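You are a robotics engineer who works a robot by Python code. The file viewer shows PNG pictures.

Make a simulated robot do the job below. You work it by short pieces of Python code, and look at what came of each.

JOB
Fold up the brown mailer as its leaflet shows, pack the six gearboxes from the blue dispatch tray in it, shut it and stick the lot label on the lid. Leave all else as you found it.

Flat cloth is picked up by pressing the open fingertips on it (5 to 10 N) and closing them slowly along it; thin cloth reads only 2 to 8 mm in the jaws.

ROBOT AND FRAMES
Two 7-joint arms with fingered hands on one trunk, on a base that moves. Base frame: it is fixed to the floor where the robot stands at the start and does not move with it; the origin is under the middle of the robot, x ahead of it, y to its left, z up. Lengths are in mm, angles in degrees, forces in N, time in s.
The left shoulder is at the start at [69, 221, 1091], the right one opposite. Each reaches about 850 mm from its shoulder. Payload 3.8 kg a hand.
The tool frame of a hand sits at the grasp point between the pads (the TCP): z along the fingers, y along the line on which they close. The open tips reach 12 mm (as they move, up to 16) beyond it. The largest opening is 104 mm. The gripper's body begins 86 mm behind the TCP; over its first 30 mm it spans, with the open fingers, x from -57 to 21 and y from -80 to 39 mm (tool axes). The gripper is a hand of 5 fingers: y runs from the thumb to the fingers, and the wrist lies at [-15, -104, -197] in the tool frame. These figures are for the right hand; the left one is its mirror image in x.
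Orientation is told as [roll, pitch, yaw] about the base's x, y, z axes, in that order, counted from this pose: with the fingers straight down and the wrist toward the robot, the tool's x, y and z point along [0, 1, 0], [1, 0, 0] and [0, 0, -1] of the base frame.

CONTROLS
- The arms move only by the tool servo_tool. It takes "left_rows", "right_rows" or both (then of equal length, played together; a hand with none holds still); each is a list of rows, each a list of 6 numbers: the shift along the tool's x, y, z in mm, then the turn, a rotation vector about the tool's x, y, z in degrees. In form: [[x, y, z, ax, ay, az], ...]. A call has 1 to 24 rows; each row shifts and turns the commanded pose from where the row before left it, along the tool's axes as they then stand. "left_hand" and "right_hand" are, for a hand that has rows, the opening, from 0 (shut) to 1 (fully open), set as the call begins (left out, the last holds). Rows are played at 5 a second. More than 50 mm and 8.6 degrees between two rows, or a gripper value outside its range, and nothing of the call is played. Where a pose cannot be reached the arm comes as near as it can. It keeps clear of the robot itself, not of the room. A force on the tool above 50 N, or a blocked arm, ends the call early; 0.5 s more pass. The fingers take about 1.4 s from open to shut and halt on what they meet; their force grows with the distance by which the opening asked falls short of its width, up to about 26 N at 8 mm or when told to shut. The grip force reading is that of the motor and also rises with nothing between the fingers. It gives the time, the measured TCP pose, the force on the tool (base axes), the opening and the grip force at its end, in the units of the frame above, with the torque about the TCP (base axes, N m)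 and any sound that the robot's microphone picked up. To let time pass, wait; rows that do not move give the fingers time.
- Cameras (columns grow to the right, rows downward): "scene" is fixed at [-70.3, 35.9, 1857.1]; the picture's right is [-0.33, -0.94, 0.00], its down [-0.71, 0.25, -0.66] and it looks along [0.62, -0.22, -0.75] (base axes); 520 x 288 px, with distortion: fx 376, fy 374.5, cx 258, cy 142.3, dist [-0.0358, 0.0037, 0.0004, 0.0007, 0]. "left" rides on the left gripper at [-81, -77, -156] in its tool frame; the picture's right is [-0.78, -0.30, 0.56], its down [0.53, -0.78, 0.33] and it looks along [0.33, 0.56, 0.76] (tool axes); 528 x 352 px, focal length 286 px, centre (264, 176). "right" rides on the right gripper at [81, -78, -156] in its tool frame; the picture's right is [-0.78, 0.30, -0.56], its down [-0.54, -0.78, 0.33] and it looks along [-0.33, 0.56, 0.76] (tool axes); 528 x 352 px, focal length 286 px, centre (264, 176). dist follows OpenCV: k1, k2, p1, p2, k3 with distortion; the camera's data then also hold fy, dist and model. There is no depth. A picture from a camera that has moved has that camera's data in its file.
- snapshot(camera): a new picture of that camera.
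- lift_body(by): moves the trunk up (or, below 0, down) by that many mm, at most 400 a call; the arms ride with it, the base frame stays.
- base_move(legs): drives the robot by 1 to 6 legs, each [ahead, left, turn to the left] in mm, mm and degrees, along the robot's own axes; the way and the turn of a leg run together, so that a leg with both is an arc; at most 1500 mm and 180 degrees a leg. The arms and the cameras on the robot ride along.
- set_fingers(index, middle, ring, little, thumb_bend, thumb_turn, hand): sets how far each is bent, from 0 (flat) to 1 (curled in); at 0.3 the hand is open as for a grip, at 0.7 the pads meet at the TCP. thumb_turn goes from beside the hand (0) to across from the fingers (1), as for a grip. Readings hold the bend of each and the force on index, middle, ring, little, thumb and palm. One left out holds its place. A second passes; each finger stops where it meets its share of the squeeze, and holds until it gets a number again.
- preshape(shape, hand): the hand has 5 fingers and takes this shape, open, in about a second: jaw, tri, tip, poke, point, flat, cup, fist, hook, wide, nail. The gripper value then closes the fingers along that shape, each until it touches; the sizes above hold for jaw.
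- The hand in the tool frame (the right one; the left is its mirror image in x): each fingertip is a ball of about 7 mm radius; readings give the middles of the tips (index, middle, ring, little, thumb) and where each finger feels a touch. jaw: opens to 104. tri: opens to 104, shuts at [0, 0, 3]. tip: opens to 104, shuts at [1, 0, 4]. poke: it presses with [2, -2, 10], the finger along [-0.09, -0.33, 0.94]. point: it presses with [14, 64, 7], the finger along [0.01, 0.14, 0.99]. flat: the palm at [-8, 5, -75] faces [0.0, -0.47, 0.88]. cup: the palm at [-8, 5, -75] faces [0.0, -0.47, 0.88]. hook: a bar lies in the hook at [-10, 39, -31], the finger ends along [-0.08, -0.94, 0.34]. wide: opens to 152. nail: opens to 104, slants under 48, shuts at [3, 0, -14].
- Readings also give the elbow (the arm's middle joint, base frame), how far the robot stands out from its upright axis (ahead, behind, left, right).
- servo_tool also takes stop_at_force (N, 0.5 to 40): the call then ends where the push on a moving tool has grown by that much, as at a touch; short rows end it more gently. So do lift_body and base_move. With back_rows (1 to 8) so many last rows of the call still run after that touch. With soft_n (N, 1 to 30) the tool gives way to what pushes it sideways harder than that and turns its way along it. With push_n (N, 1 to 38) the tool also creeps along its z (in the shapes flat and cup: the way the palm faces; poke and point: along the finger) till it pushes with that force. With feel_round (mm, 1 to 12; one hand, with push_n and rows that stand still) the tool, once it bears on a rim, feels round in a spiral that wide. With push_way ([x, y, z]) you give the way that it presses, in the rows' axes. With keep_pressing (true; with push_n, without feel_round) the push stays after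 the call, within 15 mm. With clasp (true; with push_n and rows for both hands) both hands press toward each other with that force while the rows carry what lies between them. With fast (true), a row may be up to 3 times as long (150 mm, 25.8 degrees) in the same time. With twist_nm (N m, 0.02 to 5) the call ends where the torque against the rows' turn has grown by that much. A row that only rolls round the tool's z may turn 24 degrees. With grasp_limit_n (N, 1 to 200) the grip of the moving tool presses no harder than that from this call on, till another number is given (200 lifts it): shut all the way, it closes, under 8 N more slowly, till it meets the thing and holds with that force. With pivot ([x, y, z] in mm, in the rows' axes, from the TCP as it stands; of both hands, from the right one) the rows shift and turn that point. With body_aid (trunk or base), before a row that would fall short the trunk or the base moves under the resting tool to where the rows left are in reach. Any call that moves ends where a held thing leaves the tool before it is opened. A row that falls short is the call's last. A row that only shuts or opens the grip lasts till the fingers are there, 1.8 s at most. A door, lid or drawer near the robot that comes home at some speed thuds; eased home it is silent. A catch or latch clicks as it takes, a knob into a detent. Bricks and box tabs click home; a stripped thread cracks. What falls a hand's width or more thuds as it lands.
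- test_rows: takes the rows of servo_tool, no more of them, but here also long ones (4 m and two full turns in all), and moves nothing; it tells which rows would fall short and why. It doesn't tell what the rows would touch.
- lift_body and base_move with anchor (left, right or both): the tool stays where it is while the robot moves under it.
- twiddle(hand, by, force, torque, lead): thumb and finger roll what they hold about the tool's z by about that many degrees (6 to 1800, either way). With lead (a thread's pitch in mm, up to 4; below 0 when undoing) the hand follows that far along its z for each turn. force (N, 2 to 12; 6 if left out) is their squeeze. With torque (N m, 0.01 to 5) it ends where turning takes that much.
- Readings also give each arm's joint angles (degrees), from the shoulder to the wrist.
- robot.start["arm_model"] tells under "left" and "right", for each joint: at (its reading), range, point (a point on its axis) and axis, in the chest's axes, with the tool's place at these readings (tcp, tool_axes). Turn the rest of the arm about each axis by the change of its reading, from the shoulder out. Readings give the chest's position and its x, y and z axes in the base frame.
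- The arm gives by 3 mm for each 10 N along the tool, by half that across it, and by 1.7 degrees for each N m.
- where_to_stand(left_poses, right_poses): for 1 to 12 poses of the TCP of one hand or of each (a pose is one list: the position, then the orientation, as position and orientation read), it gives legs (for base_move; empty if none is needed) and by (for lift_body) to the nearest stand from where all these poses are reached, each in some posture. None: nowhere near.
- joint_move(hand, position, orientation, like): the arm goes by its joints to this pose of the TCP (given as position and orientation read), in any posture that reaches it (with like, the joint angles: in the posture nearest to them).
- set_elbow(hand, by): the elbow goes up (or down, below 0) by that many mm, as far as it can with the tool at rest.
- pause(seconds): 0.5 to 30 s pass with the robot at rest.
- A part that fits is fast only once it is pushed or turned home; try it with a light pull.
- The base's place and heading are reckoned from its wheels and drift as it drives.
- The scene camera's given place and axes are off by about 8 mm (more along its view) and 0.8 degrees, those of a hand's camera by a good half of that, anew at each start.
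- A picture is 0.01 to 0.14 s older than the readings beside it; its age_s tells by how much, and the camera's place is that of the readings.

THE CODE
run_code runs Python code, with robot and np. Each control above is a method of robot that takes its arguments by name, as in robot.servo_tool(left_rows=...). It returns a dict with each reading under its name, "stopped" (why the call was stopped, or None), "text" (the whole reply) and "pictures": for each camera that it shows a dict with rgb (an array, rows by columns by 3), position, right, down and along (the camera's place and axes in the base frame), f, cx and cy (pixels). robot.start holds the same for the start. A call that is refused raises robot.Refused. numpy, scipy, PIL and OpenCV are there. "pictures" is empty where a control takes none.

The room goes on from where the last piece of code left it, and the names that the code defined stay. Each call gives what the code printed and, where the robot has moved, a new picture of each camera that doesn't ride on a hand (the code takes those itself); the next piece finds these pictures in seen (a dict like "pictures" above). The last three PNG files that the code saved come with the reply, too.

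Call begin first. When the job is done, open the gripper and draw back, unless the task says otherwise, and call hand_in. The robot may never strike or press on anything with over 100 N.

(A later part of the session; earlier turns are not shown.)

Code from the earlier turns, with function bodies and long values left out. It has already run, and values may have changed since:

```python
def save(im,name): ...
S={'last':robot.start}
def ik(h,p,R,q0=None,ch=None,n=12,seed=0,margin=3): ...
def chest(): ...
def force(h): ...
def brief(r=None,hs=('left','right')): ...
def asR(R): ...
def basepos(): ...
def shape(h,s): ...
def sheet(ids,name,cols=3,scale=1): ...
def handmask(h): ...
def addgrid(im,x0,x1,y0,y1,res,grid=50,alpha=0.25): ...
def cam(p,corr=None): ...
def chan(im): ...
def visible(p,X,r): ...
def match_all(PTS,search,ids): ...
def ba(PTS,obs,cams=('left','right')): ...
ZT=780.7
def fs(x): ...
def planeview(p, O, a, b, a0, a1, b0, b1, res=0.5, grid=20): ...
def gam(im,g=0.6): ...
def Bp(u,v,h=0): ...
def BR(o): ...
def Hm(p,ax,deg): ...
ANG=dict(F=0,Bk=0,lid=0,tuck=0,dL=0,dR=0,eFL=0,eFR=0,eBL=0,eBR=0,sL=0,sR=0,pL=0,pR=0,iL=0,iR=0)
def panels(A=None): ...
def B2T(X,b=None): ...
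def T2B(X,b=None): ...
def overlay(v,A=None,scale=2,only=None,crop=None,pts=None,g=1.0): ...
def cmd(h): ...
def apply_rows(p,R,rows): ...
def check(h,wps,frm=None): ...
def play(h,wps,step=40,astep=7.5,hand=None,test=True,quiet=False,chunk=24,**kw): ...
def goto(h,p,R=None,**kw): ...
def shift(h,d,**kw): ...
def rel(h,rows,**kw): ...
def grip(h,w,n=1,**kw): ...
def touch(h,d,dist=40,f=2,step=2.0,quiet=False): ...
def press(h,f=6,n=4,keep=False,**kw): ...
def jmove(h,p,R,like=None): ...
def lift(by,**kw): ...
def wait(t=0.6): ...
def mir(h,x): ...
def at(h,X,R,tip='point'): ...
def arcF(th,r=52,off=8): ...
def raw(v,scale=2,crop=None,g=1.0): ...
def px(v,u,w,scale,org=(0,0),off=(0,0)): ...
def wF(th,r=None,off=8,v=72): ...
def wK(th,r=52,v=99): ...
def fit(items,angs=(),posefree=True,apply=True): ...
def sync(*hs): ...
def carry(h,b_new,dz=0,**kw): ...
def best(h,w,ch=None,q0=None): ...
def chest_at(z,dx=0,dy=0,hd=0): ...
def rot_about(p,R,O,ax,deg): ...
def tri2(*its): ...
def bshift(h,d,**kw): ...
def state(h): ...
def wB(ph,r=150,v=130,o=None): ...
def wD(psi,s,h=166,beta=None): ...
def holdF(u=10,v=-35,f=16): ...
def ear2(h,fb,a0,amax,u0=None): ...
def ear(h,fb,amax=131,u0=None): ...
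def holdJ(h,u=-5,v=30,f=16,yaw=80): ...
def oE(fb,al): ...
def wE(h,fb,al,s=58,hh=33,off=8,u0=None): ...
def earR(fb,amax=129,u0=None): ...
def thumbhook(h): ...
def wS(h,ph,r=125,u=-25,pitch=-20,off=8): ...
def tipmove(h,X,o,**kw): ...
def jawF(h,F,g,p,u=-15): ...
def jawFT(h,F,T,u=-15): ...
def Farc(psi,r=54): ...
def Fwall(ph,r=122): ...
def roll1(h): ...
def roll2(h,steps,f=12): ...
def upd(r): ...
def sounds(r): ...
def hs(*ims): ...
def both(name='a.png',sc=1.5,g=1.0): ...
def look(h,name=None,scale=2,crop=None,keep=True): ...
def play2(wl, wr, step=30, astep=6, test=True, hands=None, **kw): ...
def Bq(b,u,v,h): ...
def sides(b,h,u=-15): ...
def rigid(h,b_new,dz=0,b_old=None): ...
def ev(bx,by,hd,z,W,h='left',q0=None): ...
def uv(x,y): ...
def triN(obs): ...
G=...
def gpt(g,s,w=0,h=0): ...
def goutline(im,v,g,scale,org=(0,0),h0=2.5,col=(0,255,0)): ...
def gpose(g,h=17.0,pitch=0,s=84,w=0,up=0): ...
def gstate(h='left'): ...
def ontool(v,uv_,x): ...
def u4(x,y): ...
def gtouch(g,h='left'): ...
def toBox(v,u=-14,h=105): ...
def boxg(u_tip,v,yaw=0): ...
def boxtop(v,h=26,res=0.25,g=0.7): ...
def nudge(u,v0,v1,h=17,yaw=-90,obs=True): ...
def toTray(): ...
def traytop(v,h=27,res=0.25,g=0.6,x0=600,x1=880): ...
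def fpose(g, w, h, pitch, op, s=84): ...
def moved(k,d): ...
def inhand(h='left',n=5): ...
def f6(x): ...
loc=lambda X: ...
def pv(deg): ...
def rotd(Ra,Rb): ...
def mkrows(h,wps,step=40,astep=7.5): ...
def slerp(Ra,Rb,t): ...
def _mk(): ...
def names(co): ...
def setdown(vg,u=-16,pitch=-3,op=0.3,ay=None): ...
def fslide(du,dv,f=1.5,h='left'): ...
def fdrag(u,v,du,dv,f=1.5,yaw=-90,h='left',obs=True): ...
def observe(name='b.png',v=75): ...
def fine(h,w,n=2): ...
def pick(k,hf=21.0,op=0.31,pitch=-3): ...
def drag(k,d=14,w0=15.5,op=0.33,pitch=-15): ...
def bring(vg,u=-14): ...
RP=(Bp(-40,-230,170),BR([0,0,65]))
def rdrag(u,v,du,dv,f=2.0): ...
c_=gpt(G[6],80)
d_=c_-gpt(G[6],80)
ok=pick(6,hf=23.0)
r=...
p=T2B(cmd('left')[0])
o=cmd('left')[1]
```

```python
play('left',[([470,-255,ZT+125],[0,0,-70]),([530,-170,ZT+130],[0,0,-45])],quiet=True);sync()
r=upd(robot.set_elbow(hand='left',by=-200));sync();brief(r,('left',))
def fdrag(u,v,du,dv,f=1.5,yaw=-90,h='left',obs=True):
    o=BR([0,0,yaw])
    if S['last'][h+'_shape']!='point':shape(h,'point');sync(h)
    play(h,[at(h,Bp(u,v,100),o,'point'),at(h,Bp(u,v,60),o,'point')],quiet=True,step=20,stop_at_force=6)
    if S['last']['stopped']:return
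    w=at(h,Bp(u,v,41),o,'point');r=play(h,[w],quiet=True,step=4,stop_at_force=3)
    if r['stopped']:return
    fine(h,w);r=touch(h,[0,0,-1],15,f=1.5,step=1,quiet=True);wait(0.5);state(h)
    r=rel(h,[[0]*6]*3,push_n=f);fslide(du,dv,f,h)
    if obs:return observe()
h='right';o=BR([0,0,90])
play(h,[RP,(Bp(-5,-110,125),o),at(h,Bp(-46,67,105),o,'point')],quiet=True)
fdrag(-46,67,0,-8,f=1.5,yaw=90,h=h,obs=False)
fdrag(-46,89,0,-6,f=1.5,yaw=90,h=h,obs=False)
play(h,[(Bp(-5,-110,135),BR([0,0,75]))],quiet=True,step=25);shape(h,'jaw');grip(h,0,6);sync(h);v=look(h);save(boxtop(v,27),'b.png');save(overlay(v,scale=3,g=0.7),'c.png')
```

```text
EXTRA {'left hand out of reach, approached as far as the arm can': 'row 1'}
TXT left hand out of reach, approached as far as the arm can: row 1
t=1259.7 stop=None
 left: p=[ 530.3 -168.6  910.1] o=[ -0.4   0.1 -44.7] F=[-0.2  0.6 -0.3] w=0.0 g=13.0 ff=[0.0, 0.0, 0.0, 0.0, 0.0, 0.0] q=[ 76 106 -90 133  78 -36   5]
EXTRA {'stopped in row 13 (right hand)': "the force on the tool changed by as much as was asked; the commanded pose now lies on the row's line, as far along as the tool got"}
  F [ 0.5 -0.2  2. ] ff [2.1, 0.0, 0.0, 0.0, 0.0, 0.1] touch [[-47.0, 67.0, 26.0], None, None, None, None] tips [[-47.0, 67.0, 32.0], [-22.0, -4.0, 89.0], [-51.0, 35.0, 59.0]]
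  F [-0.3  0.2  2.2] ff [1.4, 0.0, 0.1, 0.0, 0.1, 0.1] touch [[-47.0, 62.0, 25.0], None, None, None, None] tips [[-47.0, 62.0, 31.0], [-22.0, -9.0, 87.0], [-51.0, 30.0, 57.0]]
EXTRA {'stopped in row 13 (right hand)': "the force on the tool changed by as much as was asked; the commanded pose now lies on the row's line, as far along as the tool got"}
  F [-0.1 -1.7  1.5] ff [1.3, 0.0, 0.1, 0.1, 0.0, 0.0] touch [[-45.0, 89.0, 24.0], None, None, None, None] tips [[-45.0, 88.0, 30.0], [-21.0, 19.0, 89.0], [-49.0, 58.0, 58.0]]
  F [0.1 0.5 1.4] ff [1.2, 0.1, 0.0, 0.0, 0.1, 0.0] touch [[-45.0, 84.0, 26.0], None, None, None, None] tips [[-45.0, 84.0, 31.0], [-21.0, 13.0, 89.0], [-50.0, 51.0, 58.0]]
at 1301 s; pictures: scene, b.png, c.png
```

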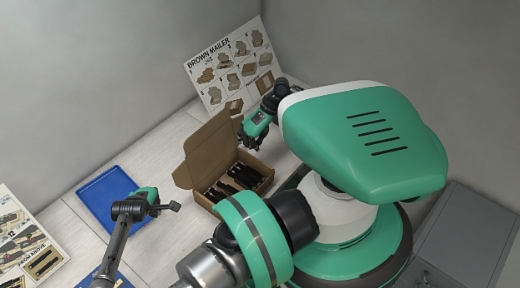

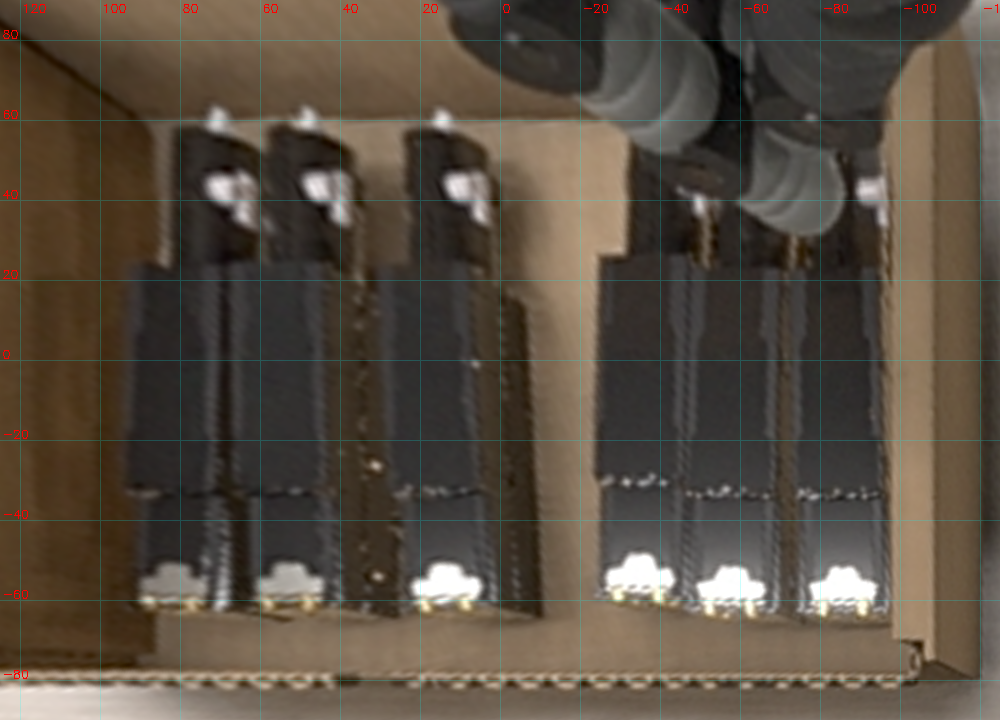

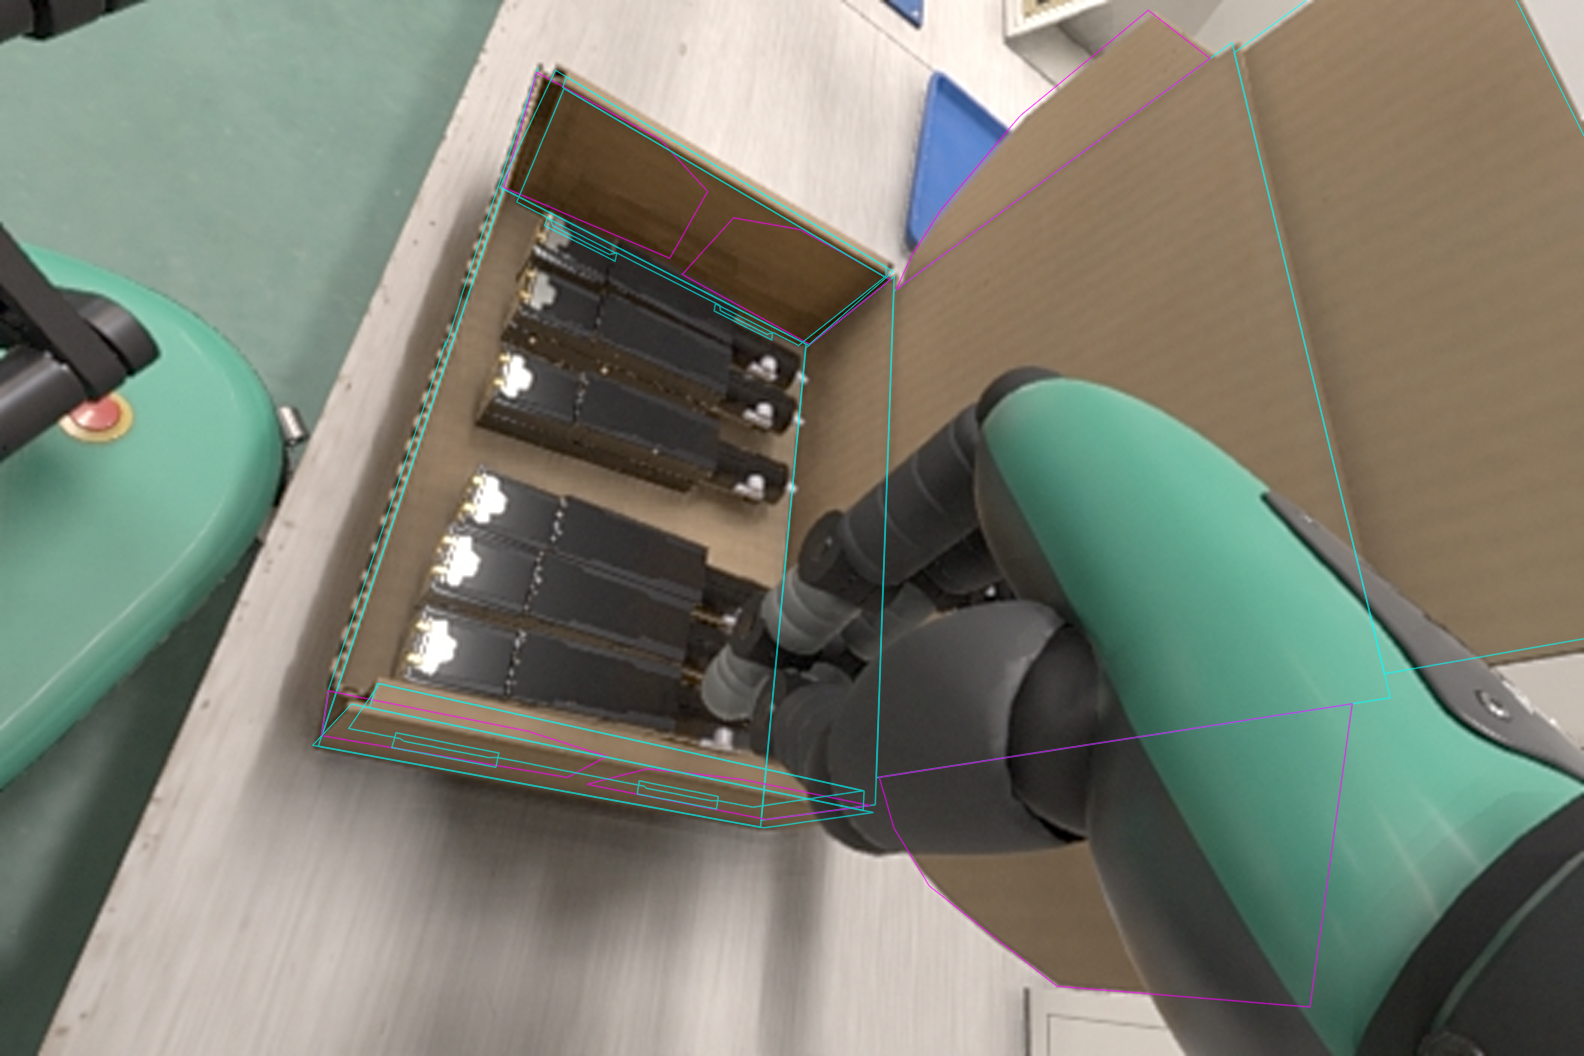

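```python
bp=basepos()
def lidX(s,d=0,v=0,lid=None):
    # point s along the lid from its hinge, d toward the inside; returns box coords
    a=np.radians(ANG['Bk']+(ANG['lid'] if lid is None else lid));bk=np.radians(ANG['Bk'])
    Hn=np.array([76.5+65*np.cos(bk),0.8+65*np.sin(bk)]);e=np.array([np.cos(a),np.sin(a)]);n=np.array([-np.sin(a),np.cos(a)])
    q=Hn+s*e+d*n;return np.array([q[0],v,q[1]])
def wDust(h,psi,th,r=42,s=105,lid=None,out=0,roll=80):
    sg=1 if h=='left' else -1;t=np.radians(th)
    X=lidX(s,r*np.sin(t)-out*np.cos(t),sg*(104+r*np.cos(t)+out*np.sin(t)),lid)
    return at(h,Bp(*X),BR([-roll*sg,0,psi*sg]),[0,0,3.7])
def wTuck(h,pitch,th,r=44,v=0,lid=None,out=0,yaw=0):
    t=np.radians(th);X=lidX(149.5+r*np.cos(t)+out*np.sin(t),r*np.sin(t)-out*np.cos(t),v,lid)
    return at(h,Bp(*X),BR([0,pitch,yaw]),[0,0,3.7])
def ev2(bx,by,hd,z,h,W,n=4):
    ch=chest_at(z,bx-bp[0],by-bp[1],hd);out=[];q0=np.array([10,40,-20,100,30,-40,0.])
    for w in W:
        s=ik(h,w[0],asR(w[1]),q0=q0,ch=ch,n=n)
        out.append(round(s[0][0]) if s else None)
        if s:q0=s[0][1]
    return out
for bx,by,hd,z in ((0,-328,-20,1200),(0,-328,-20,1280),(-40,-320,-20,1240),(0,-400,0,1200),(0,-400,0,1280),(-60,-390,0,1240)):
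    print(bx,by,hd,z)
    for h in ('left','right'):
        print('  ',h,'dust',ev2(bx,by,hd,z,h,[wDust(h,10,0),wDust(h,35,30),wDust(h,60,65),wDust(h,60,100)]),'tuck',ev2(bx,by,hd,z,h,[wTuck(h,p_,t_,v=30 if h=='left' else -30) for p_,t_ in ((-10,0),(-40,20),(-60,60),(-60,100))]))
```

```text
0 -328 -20 1200
   left dust [26, 13, 17, 20] tuck [4, 21, 23, 25]
   right dust [35, 47, 18, 19] tuck [29, 30, 28, 29]
0 -328 -20 1280
   left dust [43, 30, 34, 36] tuck [18, 30, 36, 36]
   right dust [27, 62, 36, 36] tuck [27, 40, 42, 45]
-40 -320 -20 1240
   left dust [42, 28, 31, 33] tuck [17, 30, 32, 33]
   right dust [21, 61, 24, 25] tuck [23, 44, 43, 45]
0 -400 0 1200
   left dust [42, 24, 22, 24] tuck [25, 26, 26, 28]
   right dust [44, 28, 19, 20] tuck [16, 18, 18, 20]
0 -400 0 1280
   left dust [60, 41, 39, 41] tuck [26, 35, 39, 41]
   right dust [46, 44, 36, 36] tuck [30, 28, 32, 35]
-60 -390 0 1240
   left dust [57, 44, 35, 32] tuck [24, 37, 42, 42]
   right dust [40, 48, 29, 30] tuck [31, 34, 35, 37]
at 1301 s; pictures: none, as the robot has not moved
```

```python
lift(90)
r=upd(robot.base_move(legs=[[-90,0,0]]));print(r['stopped']);sync();print(basepos(),chest()[0])
w=(Bp(-20,200,190),BR([0,0,-60]));s_=ik('left',w[0],w[1],q0=np.array([15,45,-25,110,60,-65,-25.]),n=1);print(s_)
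jmove('left',w[0],w[1],like=s_[0][1]);sync()
play('right',[(Bp(-20,-200,190),BR([0,0,60]))],quiet=True);sync()
vl,vr=both(g=0.7);save(overlay(vl,scale=3,g=0.7),'a.png');save(overlay(vr,scale=3,g=0.7),'b.png')
```

```text
t=1302.8 stop=None
 left: p=[ 531.4 -167.4  999.7] o=[ -0.4  -0.1 -44.8] F=[ 0.4 -0.1  0.5] w=0.0 g=13.0 ff=[0.1, 0.0, 0.0, 0.1, 0.0, 0.1] q=[ 40 104 -60 129  80 -30   9]
 right: p=[ 464.4 -544.  1004. ] o=[ 0.1 -0.1 76.6] F=[-0.7 -0.  -0.6] w=0.2 g=18.5 ff=[0.0, 0.0, 0.1, 0.0, 0.0, 0.1] q=[ 44  27 -40  97  78 -88 -50]
None
[ -12.7 -318.9  -20.2] [ -31.6 -314.2 1284.7]
[(18.942313479697802, array([ -3.9,  51.6,  -1.5, 125.1,  59.9, -68.5, -10.1]), array([ 172.1,   90. , 1099.9]))]
t=1307.3 stop=None
 left: p=[ 442.8 -232.5  969.6] o=[ -0.1   0.2 -58.6] F=[ 0.8  0.4 -0.1] w=0.0 g=12.8 ff=[0.1, 0.1, 0.0, 0.0, 0.0, 0.0] q=[ -4  53  -2 125  60 -68  -9]
views 228 229
at 1310 s; pictures: scene, a.png, b.png
```

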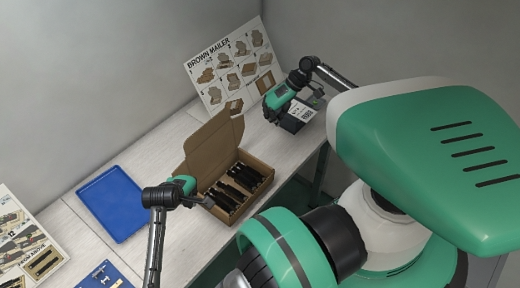

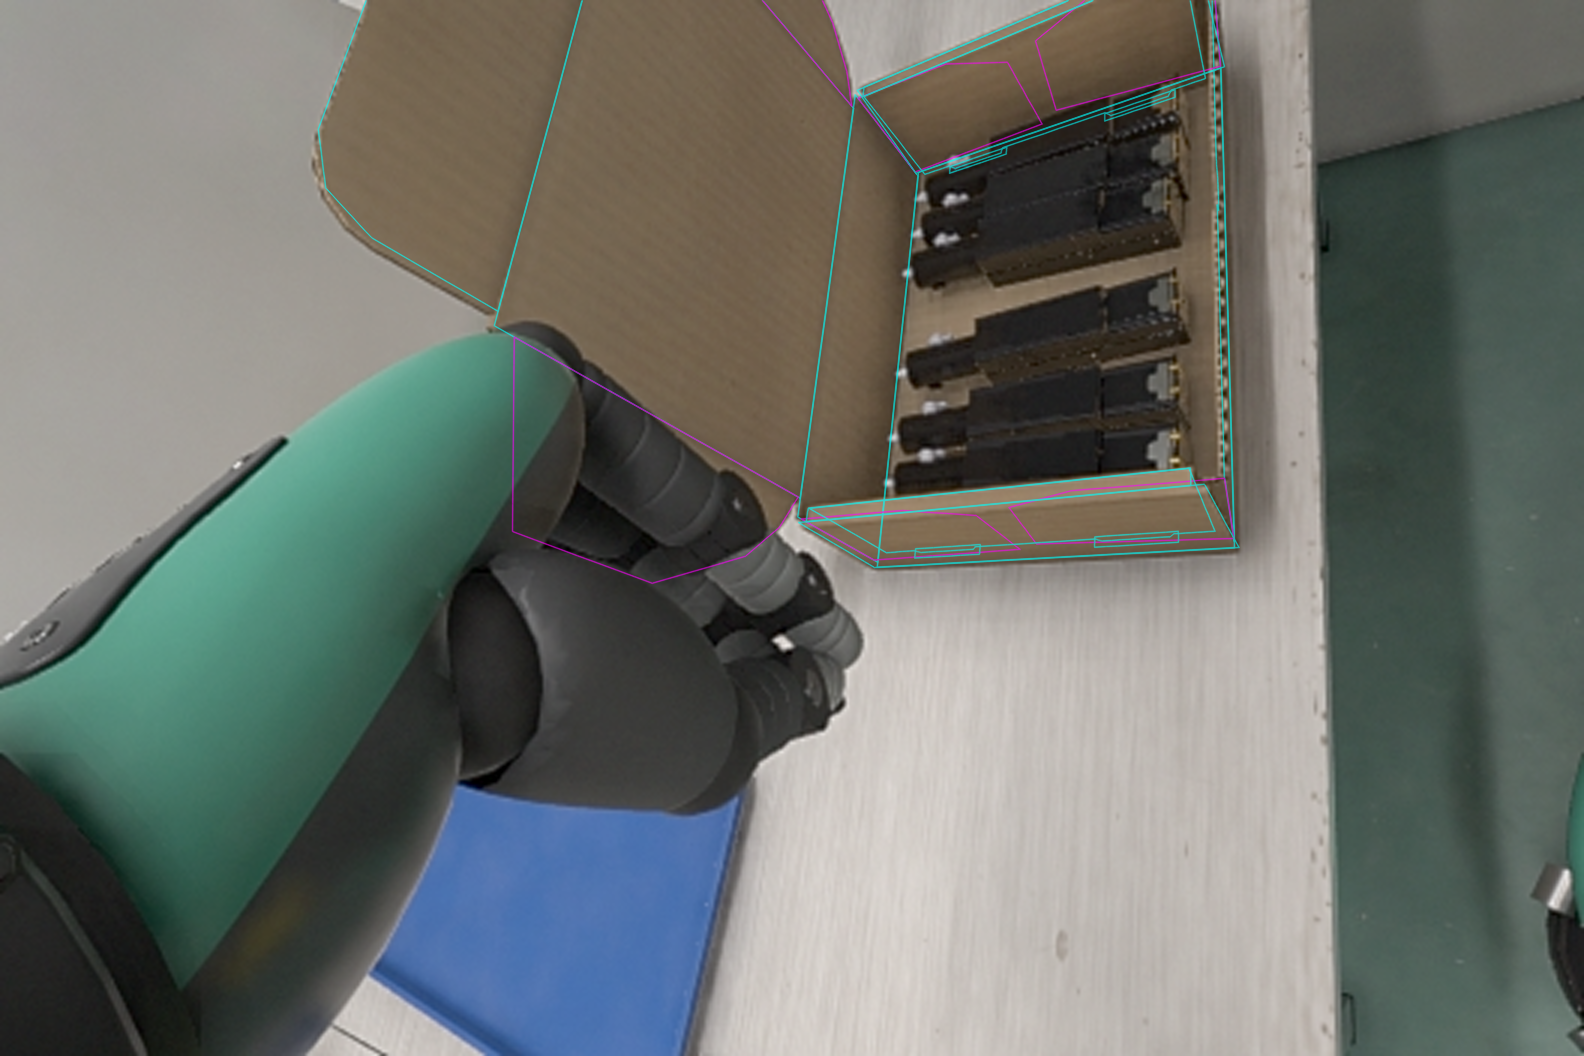

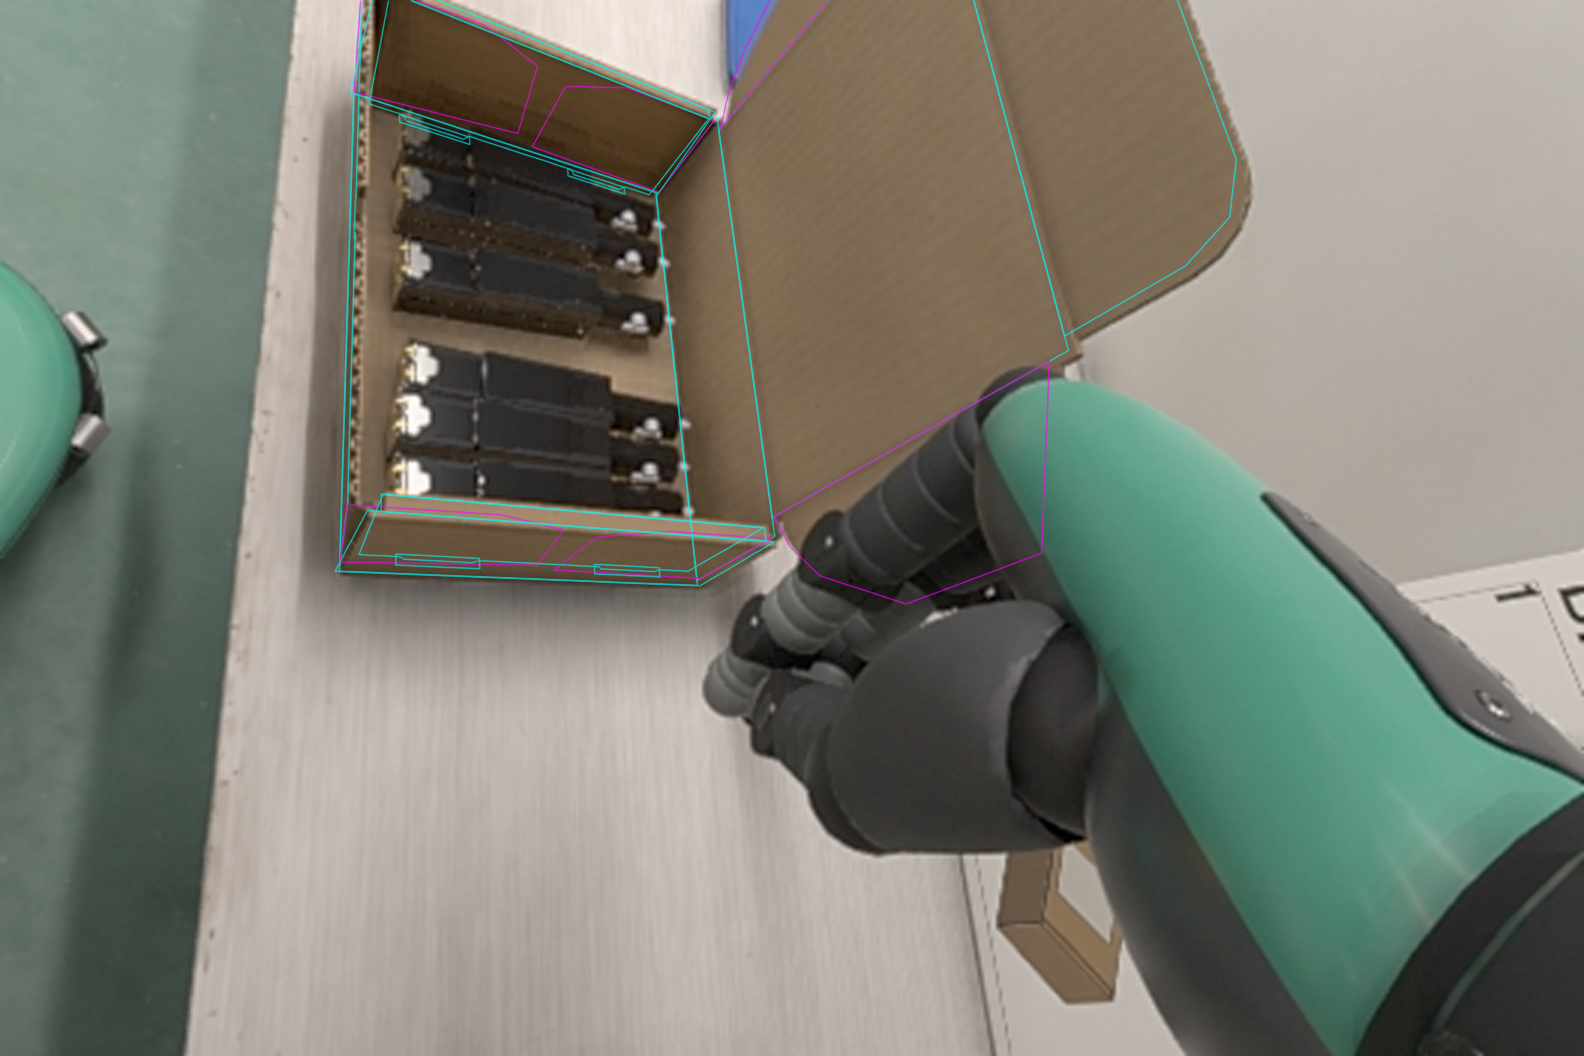

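```python
fit([(px(vl,489,326,3),'lid',(291,104)),(px(vl,1239,549,3),'sL',(-78,115)),(px(vl,876,568,3),'sL',(78,115)),(px(vl,800,520,3),'sL',(78,180)),
     (px(vr,1082,354,3),'lid',(291,-104)),(px(vr,341,574,3),'sR',(-78,-115)),(px(vr,702,587,3),'sR',(78,-115)),(px(vr,777,541,3),'sR',(78,-180))],('lid',))
LID0=ANG['lid']
o=BR([0,0,-90]);w=(Bp(-20,112.3,100),o)
play('left',[(Bp(-20,130,140),BR([0,0,-80])),w],quiet=True,hand=0.3,grasp_limit_n=18);fine('left',w)
r=play('left',[(Bp(-20,112.3,50),o)],quiet=True,step=6,stop_at_force=4)
if not r['stopped']:grip('left',0,4);gstate('left')
w=wTuck('right',-15,0,r=42,v=-5);up=(w[0]+[0,0,45],w[1])
play('right',[(Bp(-10,-170,290),BR([0,-5,30])),(up[0]+[-40,0,0],up[1]),up],quiet=True,hand=0.35,grasp_limit_n=200);fine('right',up)
vl=look('left');vr=look('right');save(overlay(vr,scale=3,g=0.7),'b.png');save(overlay(vl,scale=2,g=0.7),'a.png')
TP=[(-28,5,2),(-40,15,5),(-50,30,8),(-58,50,10),(-66,70,10),(-72,88,10),(-75,100,10)]
print(check('right',[w]+[wTuck('right',p_,t_,r=42,v=-5,lid=LID0+l_) for p_,t_,l_ in TP]))
```

```text
fit {'c': array([ 468.4, -433.7]), 'a': 1.91585872730426} {'lid': -3.4} res [0.7 2.  0.5 0.5 1.2 0.5 0.4 0.4]
  F [-0.7 -0.2  0.7] w 3.4 ff [8.4, 4.4, 2.5, 2.4, 17.6, 0.0] p [ 442.9 -320.3   49.7]
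(True, 'every row is in reach\nright fingertips at the last pose, as now bent (base frame): [[653.0, -102.0, 1009.0], [663.0, -116.0, 1009.0], [669.0, -132.0, 1011.0], [667.0, -151.0, 1017.0], [645.0, -115.0, 960.0]]')
at 1323 s; pictures: scene, b.png, a.png
```

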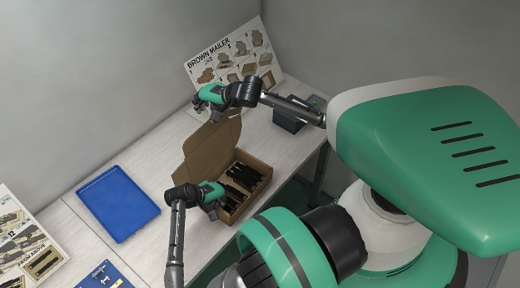

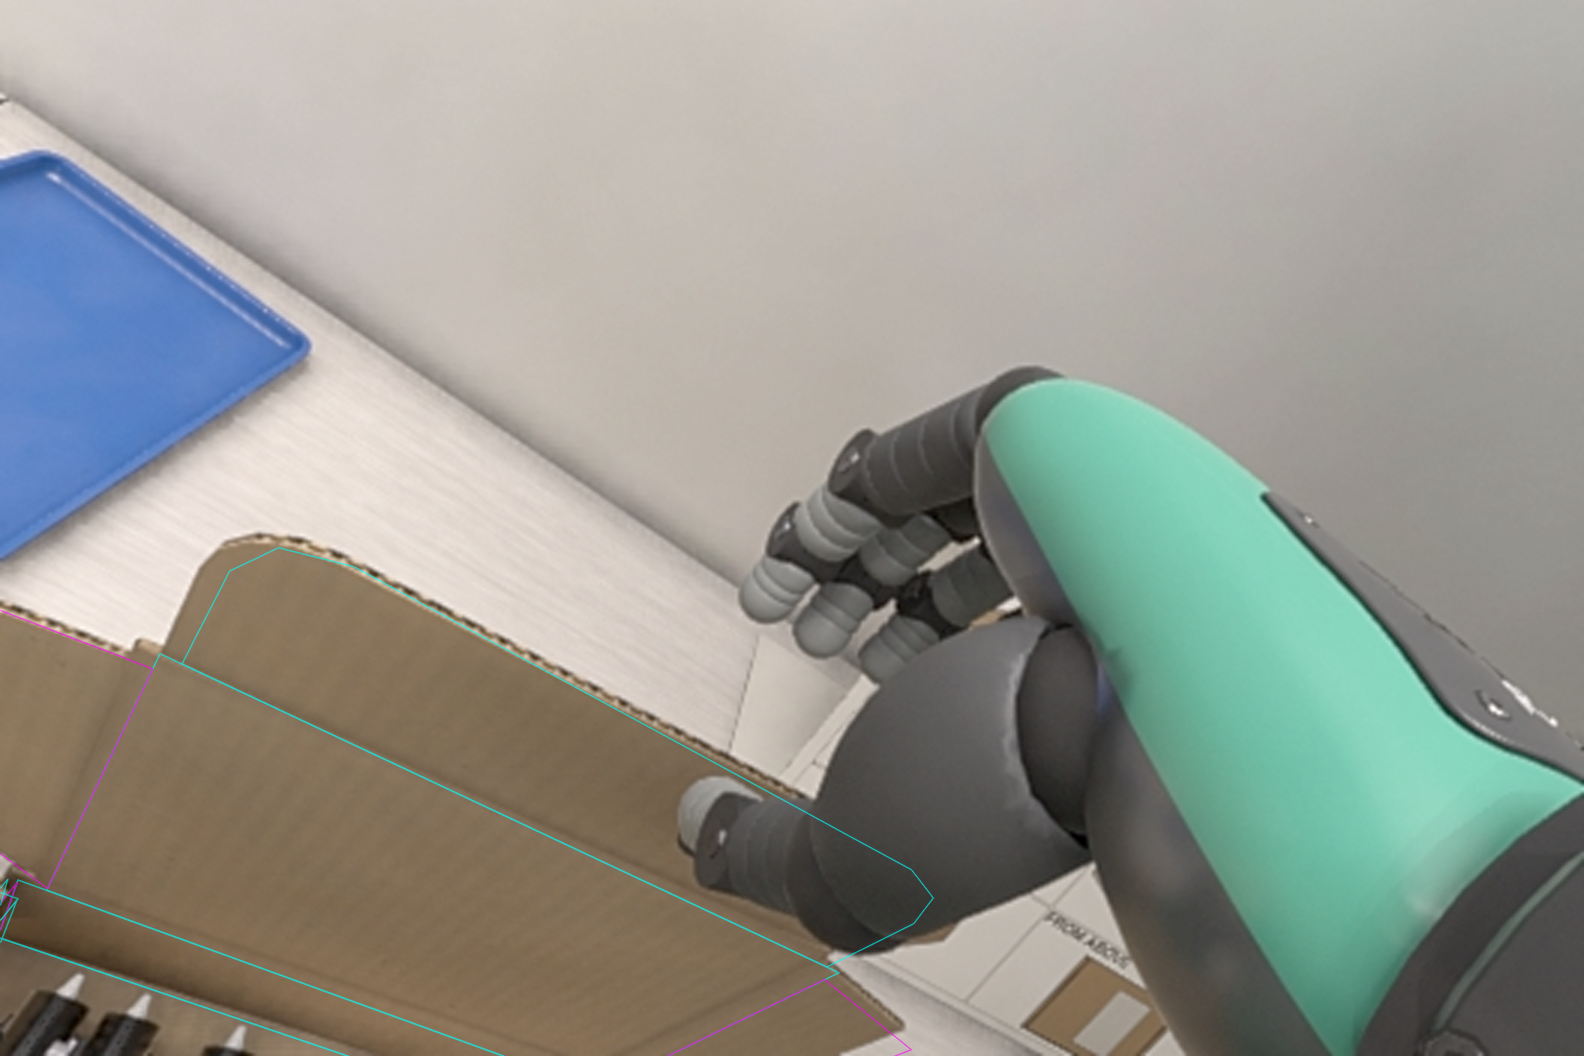

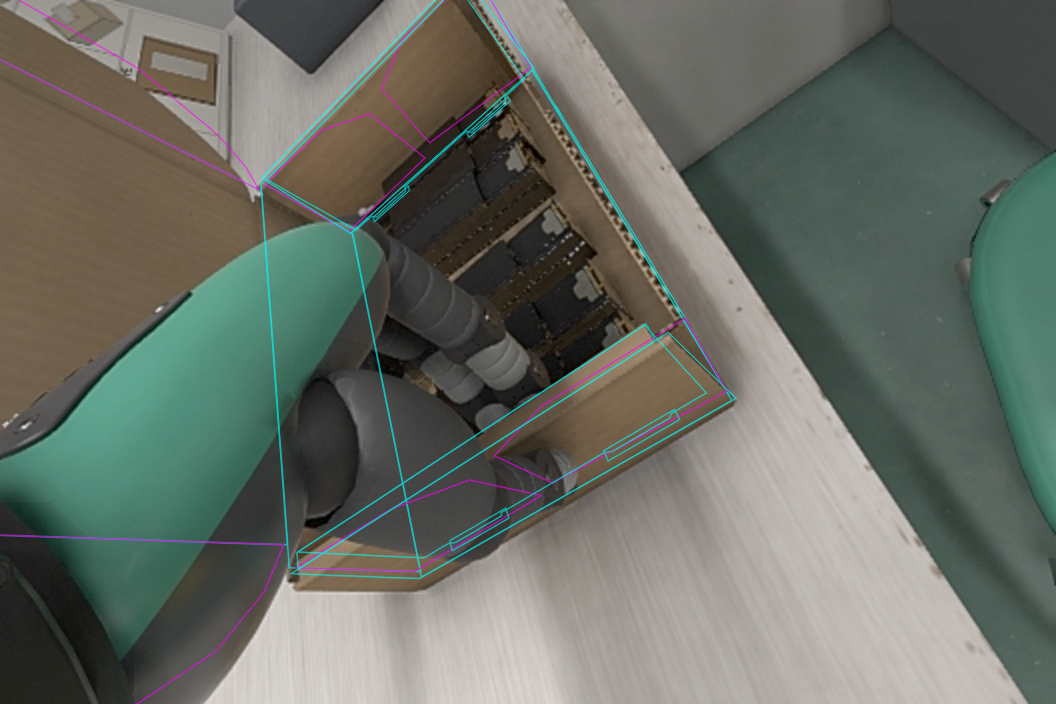

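```python
fit([(px(vl,735,402,2),'sL',(-78,115)),(px(vl,421,590,2),'sL',(78,115)),(px(vl,290,580,2),'sL',(78,180)),(px(vl,668,338,2),'sL',(-78,180)),(px(vl,253,187,2),'sR',(78,-180)),(px(vr,136,640,3),'lid',(291,104)),(px(vr,903,1025,3),'dR',(265,-160))],('lid',))
LID0=ANG['lid']
w=wTuck('right',-15,0,r=42,v=-5);up=(w[0]+[0,0,40],w[1]);play('right',[up],quiet=True);fine('right',up)
r=play('right',[w],quiet=True,step=5,stop_at_force=3)
if not r['stopped']:
    grip('right',0,5);state('right');gstate('right')
vr=look('right');save(overlay(vr,scale=3,g=0.7),'b.png')
```

```text
fit {'c': array([ 471.5, -430.5]), 'a': 3.1474766586769025} {'lid': -3.2} res [0.3 0.6 3.7 0.4 1.1 0.8 0.6]
  F [-0.5  0.5  0.1] ff [11.1, 4.9, 4.5, 3.8, 23.8, 0.0] touch [[96.0, -2.0, 260.0], [97.0, -16.0, 260.0], [98.0, -34.0, 263.0], [98.0, -48.0, 274.0], [95.0, -6.0, 257.0]] tips [[101.0, -2.0, 260.0], [102.0, -17.0, 261.0], [89.0, -6.0, 258.0]]
  F [-0.5  0.5  0.1] w 0.0 ff [11.1, 4.9, 4.5, 3.8, 23.8, 0.0] p [ 568.  -430.8  262. ]
at 1330 s; pictures: scene, b.png
```

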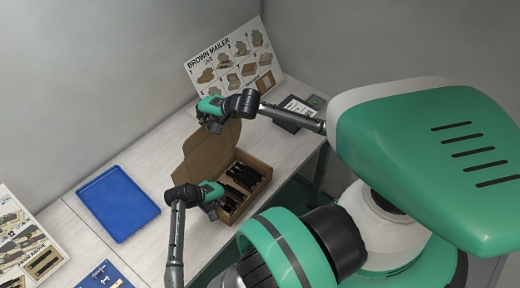

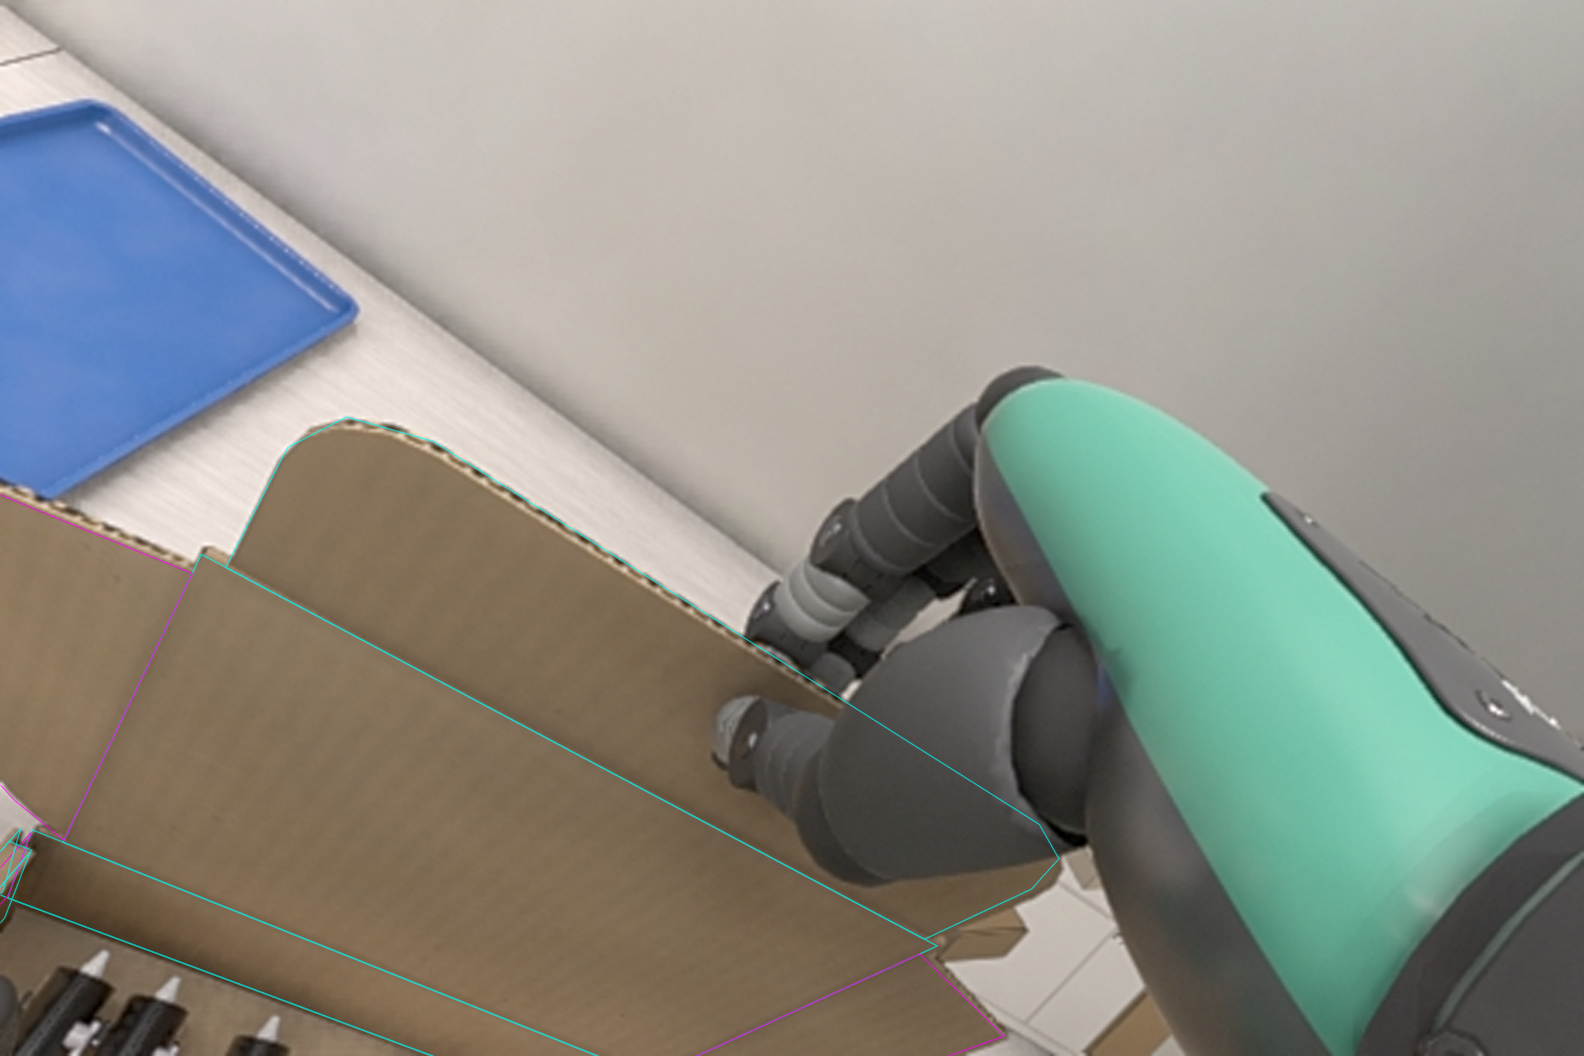

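```python
def tuckstep(p_,t_,l_,r_=44,f=14):
    r=play('right',[wTuck('right',p_,t_,r=r_,v=-5,lid=LID0+l_)],quiet=True,step=3,astep=3,test=False,stop_at_force=f)
    print(p_,t_,end='');state('right');print('     left F',force('left').round(1),'tq',S['last']['right_torque']);return r
for p_,t_,l_ in ((-30,5,2),(-42,15,5)):
    r=tuckstep(p_,t_,l_)
    if r['stopped']:break
vr=look('right');vs=look('scene');A_={'lid':LID0+l_,'tuck':t_};save(overlay(vr,A_,scale=3,g=0.7),'b.png');save(overlay(vs,A_,scale=6,crop=(160,70,320,240),g=0.7),'a.png')
```

```text
-30 5  F [-1.5 -1.3  0.6] ff [11.8, 4.5, 5.7, 5.7, 27.2, 0.0] touch [[87.0, 3.0, 262.0], [87.0, -15.0, 264.0], [87.0, -31.0, 265.0], [87.0, -47.0, 276.0], [84.0, -4.0, 258.0]] tips [[91.0, 3.0, 263.0], [92.0, -15.0, 265.0], [80.0, -5.0, 258.0]]
     left F [1.4 0.5 2. ] tq [-0.24, 0.04, 0.35]
-42 15  F [-1.   1.7  2.1] ff [10.4, 5.0, 7.5, 6.5, 26.4, 0.0] touch [[68.0, 2.0, 262.0], [68.0, -16.0, 260.0], [68.0, -33.0, 262.0], [67.0, -48.0, 272.0], [68.0, -5.0, 253.0]] tips [[73.0, 2.0, 260.0], [75.0, -16.0, 262.0], [62.0, -6.0, 253.0]]
     left F [1.7 0.3 0.3] tq [-0.37, 0.05, 0.25]
at 1335 s; pictures: scene, b.png, a.png
```

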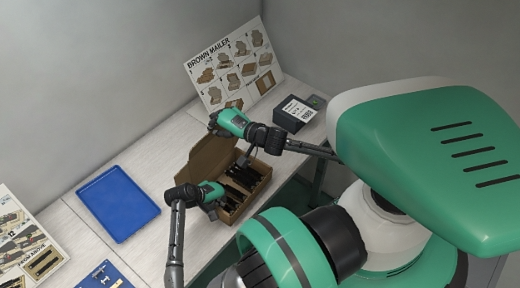

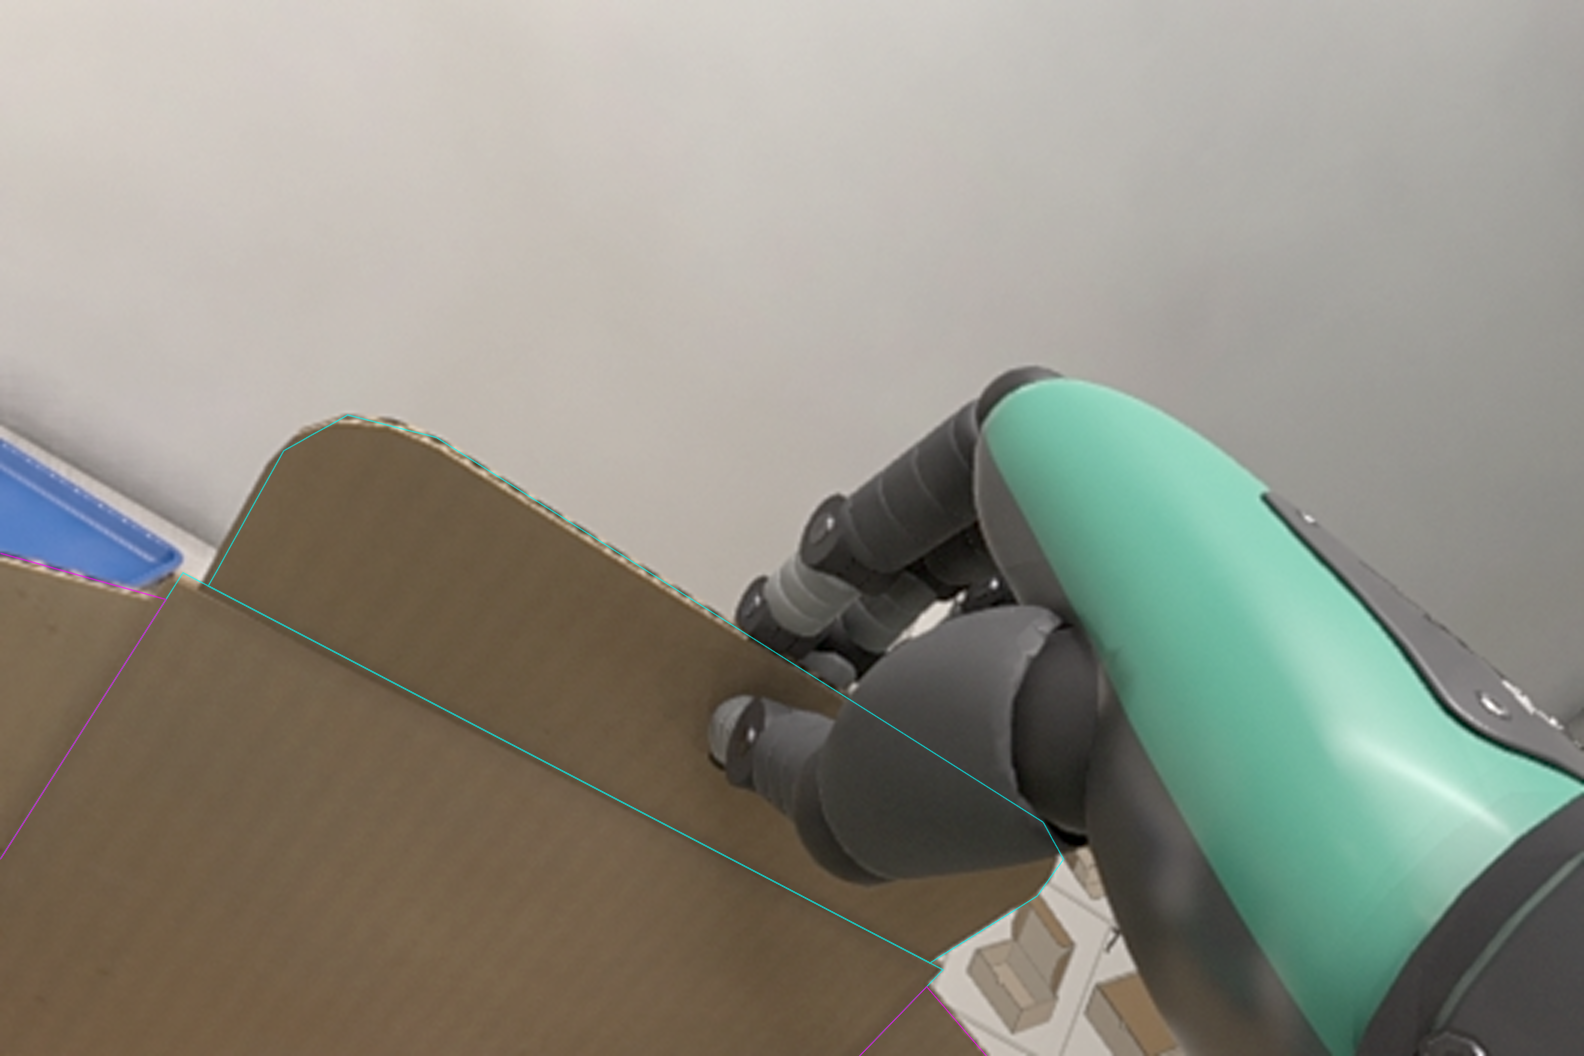

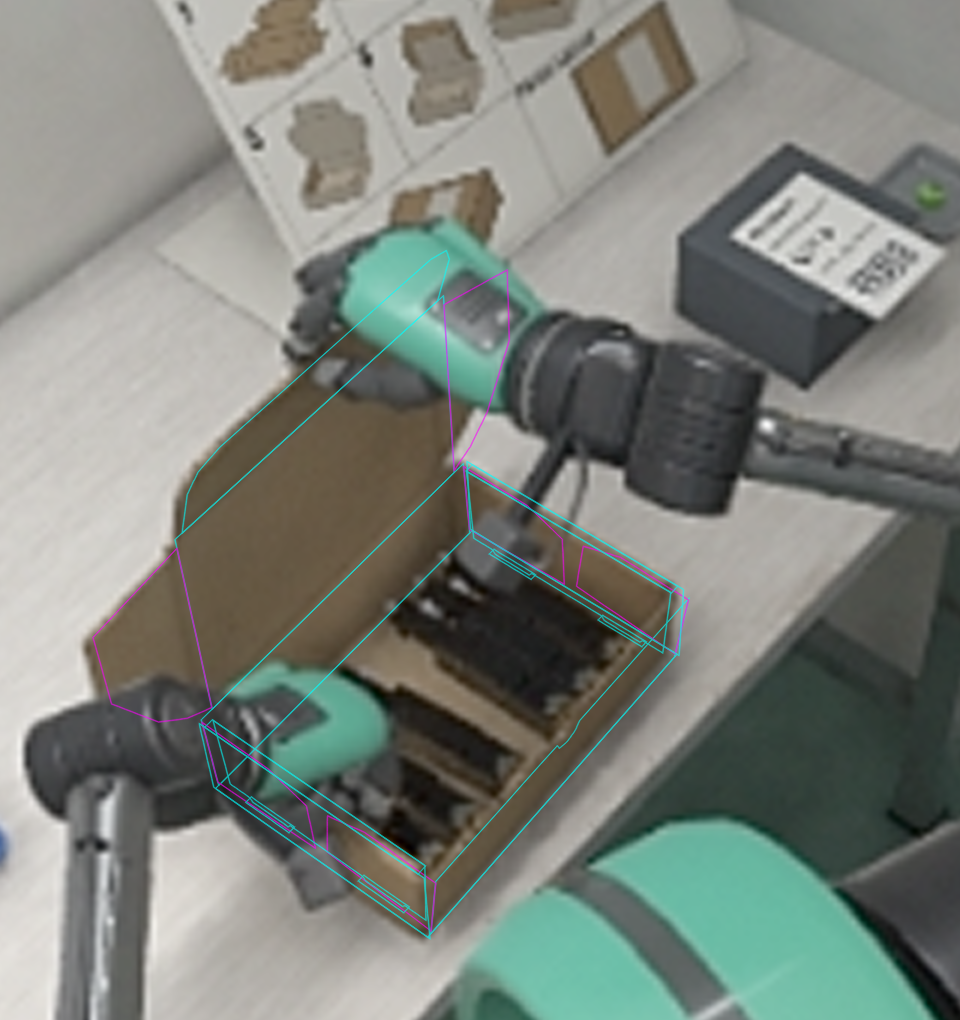

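```python
for p_,t_,l_ in ((-52,30,8),(-62,50,10),(-72,70,10)):
    r=tuckstep(p_,t_,l_)
    if r['stopped']:break
vr=look('right');vs=look('scene');A_={'lid':LID0+l_,'tuck':t_};save(overlay(vr,A_,scale=2,g=0.7),'b.png');save(overlay(vs,A_,scale=6,crop=(160,70,320,240),g=0.7),'a.png')
```

```text
-52 30  F [-1.5  0.1  6.7] ff [9.7, 5.0, 8.3, 7.0, 24.0, 0.0] touch [[47.0, 3.0, 257.0], [47.0, -14.0, 257.0], [47.0, -33.0, 260.0], [43.0, -48.0, 268.0], [47.0, -5.0, 252.0]] tips [[51.0, 2.0, 258.0], [51.0, -14.0, 260.0], [42.0, -5.0, 250.0]]
     left F [1.9 0.1 0.6] tq [-0.42, -0.08, 0.21]
-62 50  F [-1.7 -1.   7.7] ff [9.0, 5.1, 7.6, 6.1, 20.4, 0.1] touch [[31.0, 0.0, 244.0], [30.0, -17.0, 245.0], [28.0, -34.0, 247.0], [20.0, -49.0, 254.0], [29.0, -6.0, 240.0]] tips [[33.0, 0.0, 248.0], [33.0, -17.0, 249.0], [26.0, -6.0, 237.0]]
     left F [ 2.  -0.9  0.1] tq [-0.33, -0.21, 0.06]
-72 70  F [-1.6  0.   7. ] ff [11.1, 6.4, 5.2, 2.1, 19.3, 0.0] touch [[25.0, 1.0, 231.0], [24.0, -15.0, 231.0], [21.0, -31.0, 232.0], [10.0, -48.0, 236.0], [23.0, -5.0, 228.0]] tips [[25.0, 2.0, 235.0], [25.0, -16.0, 234.0], [20.0, -4.0, 223.0]]
     left F [ 1.  -1.1 -0.2] tq [-0.14, -0.11, 0.08]
at 1341 s; pictures: scene, b.png, a.png
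```

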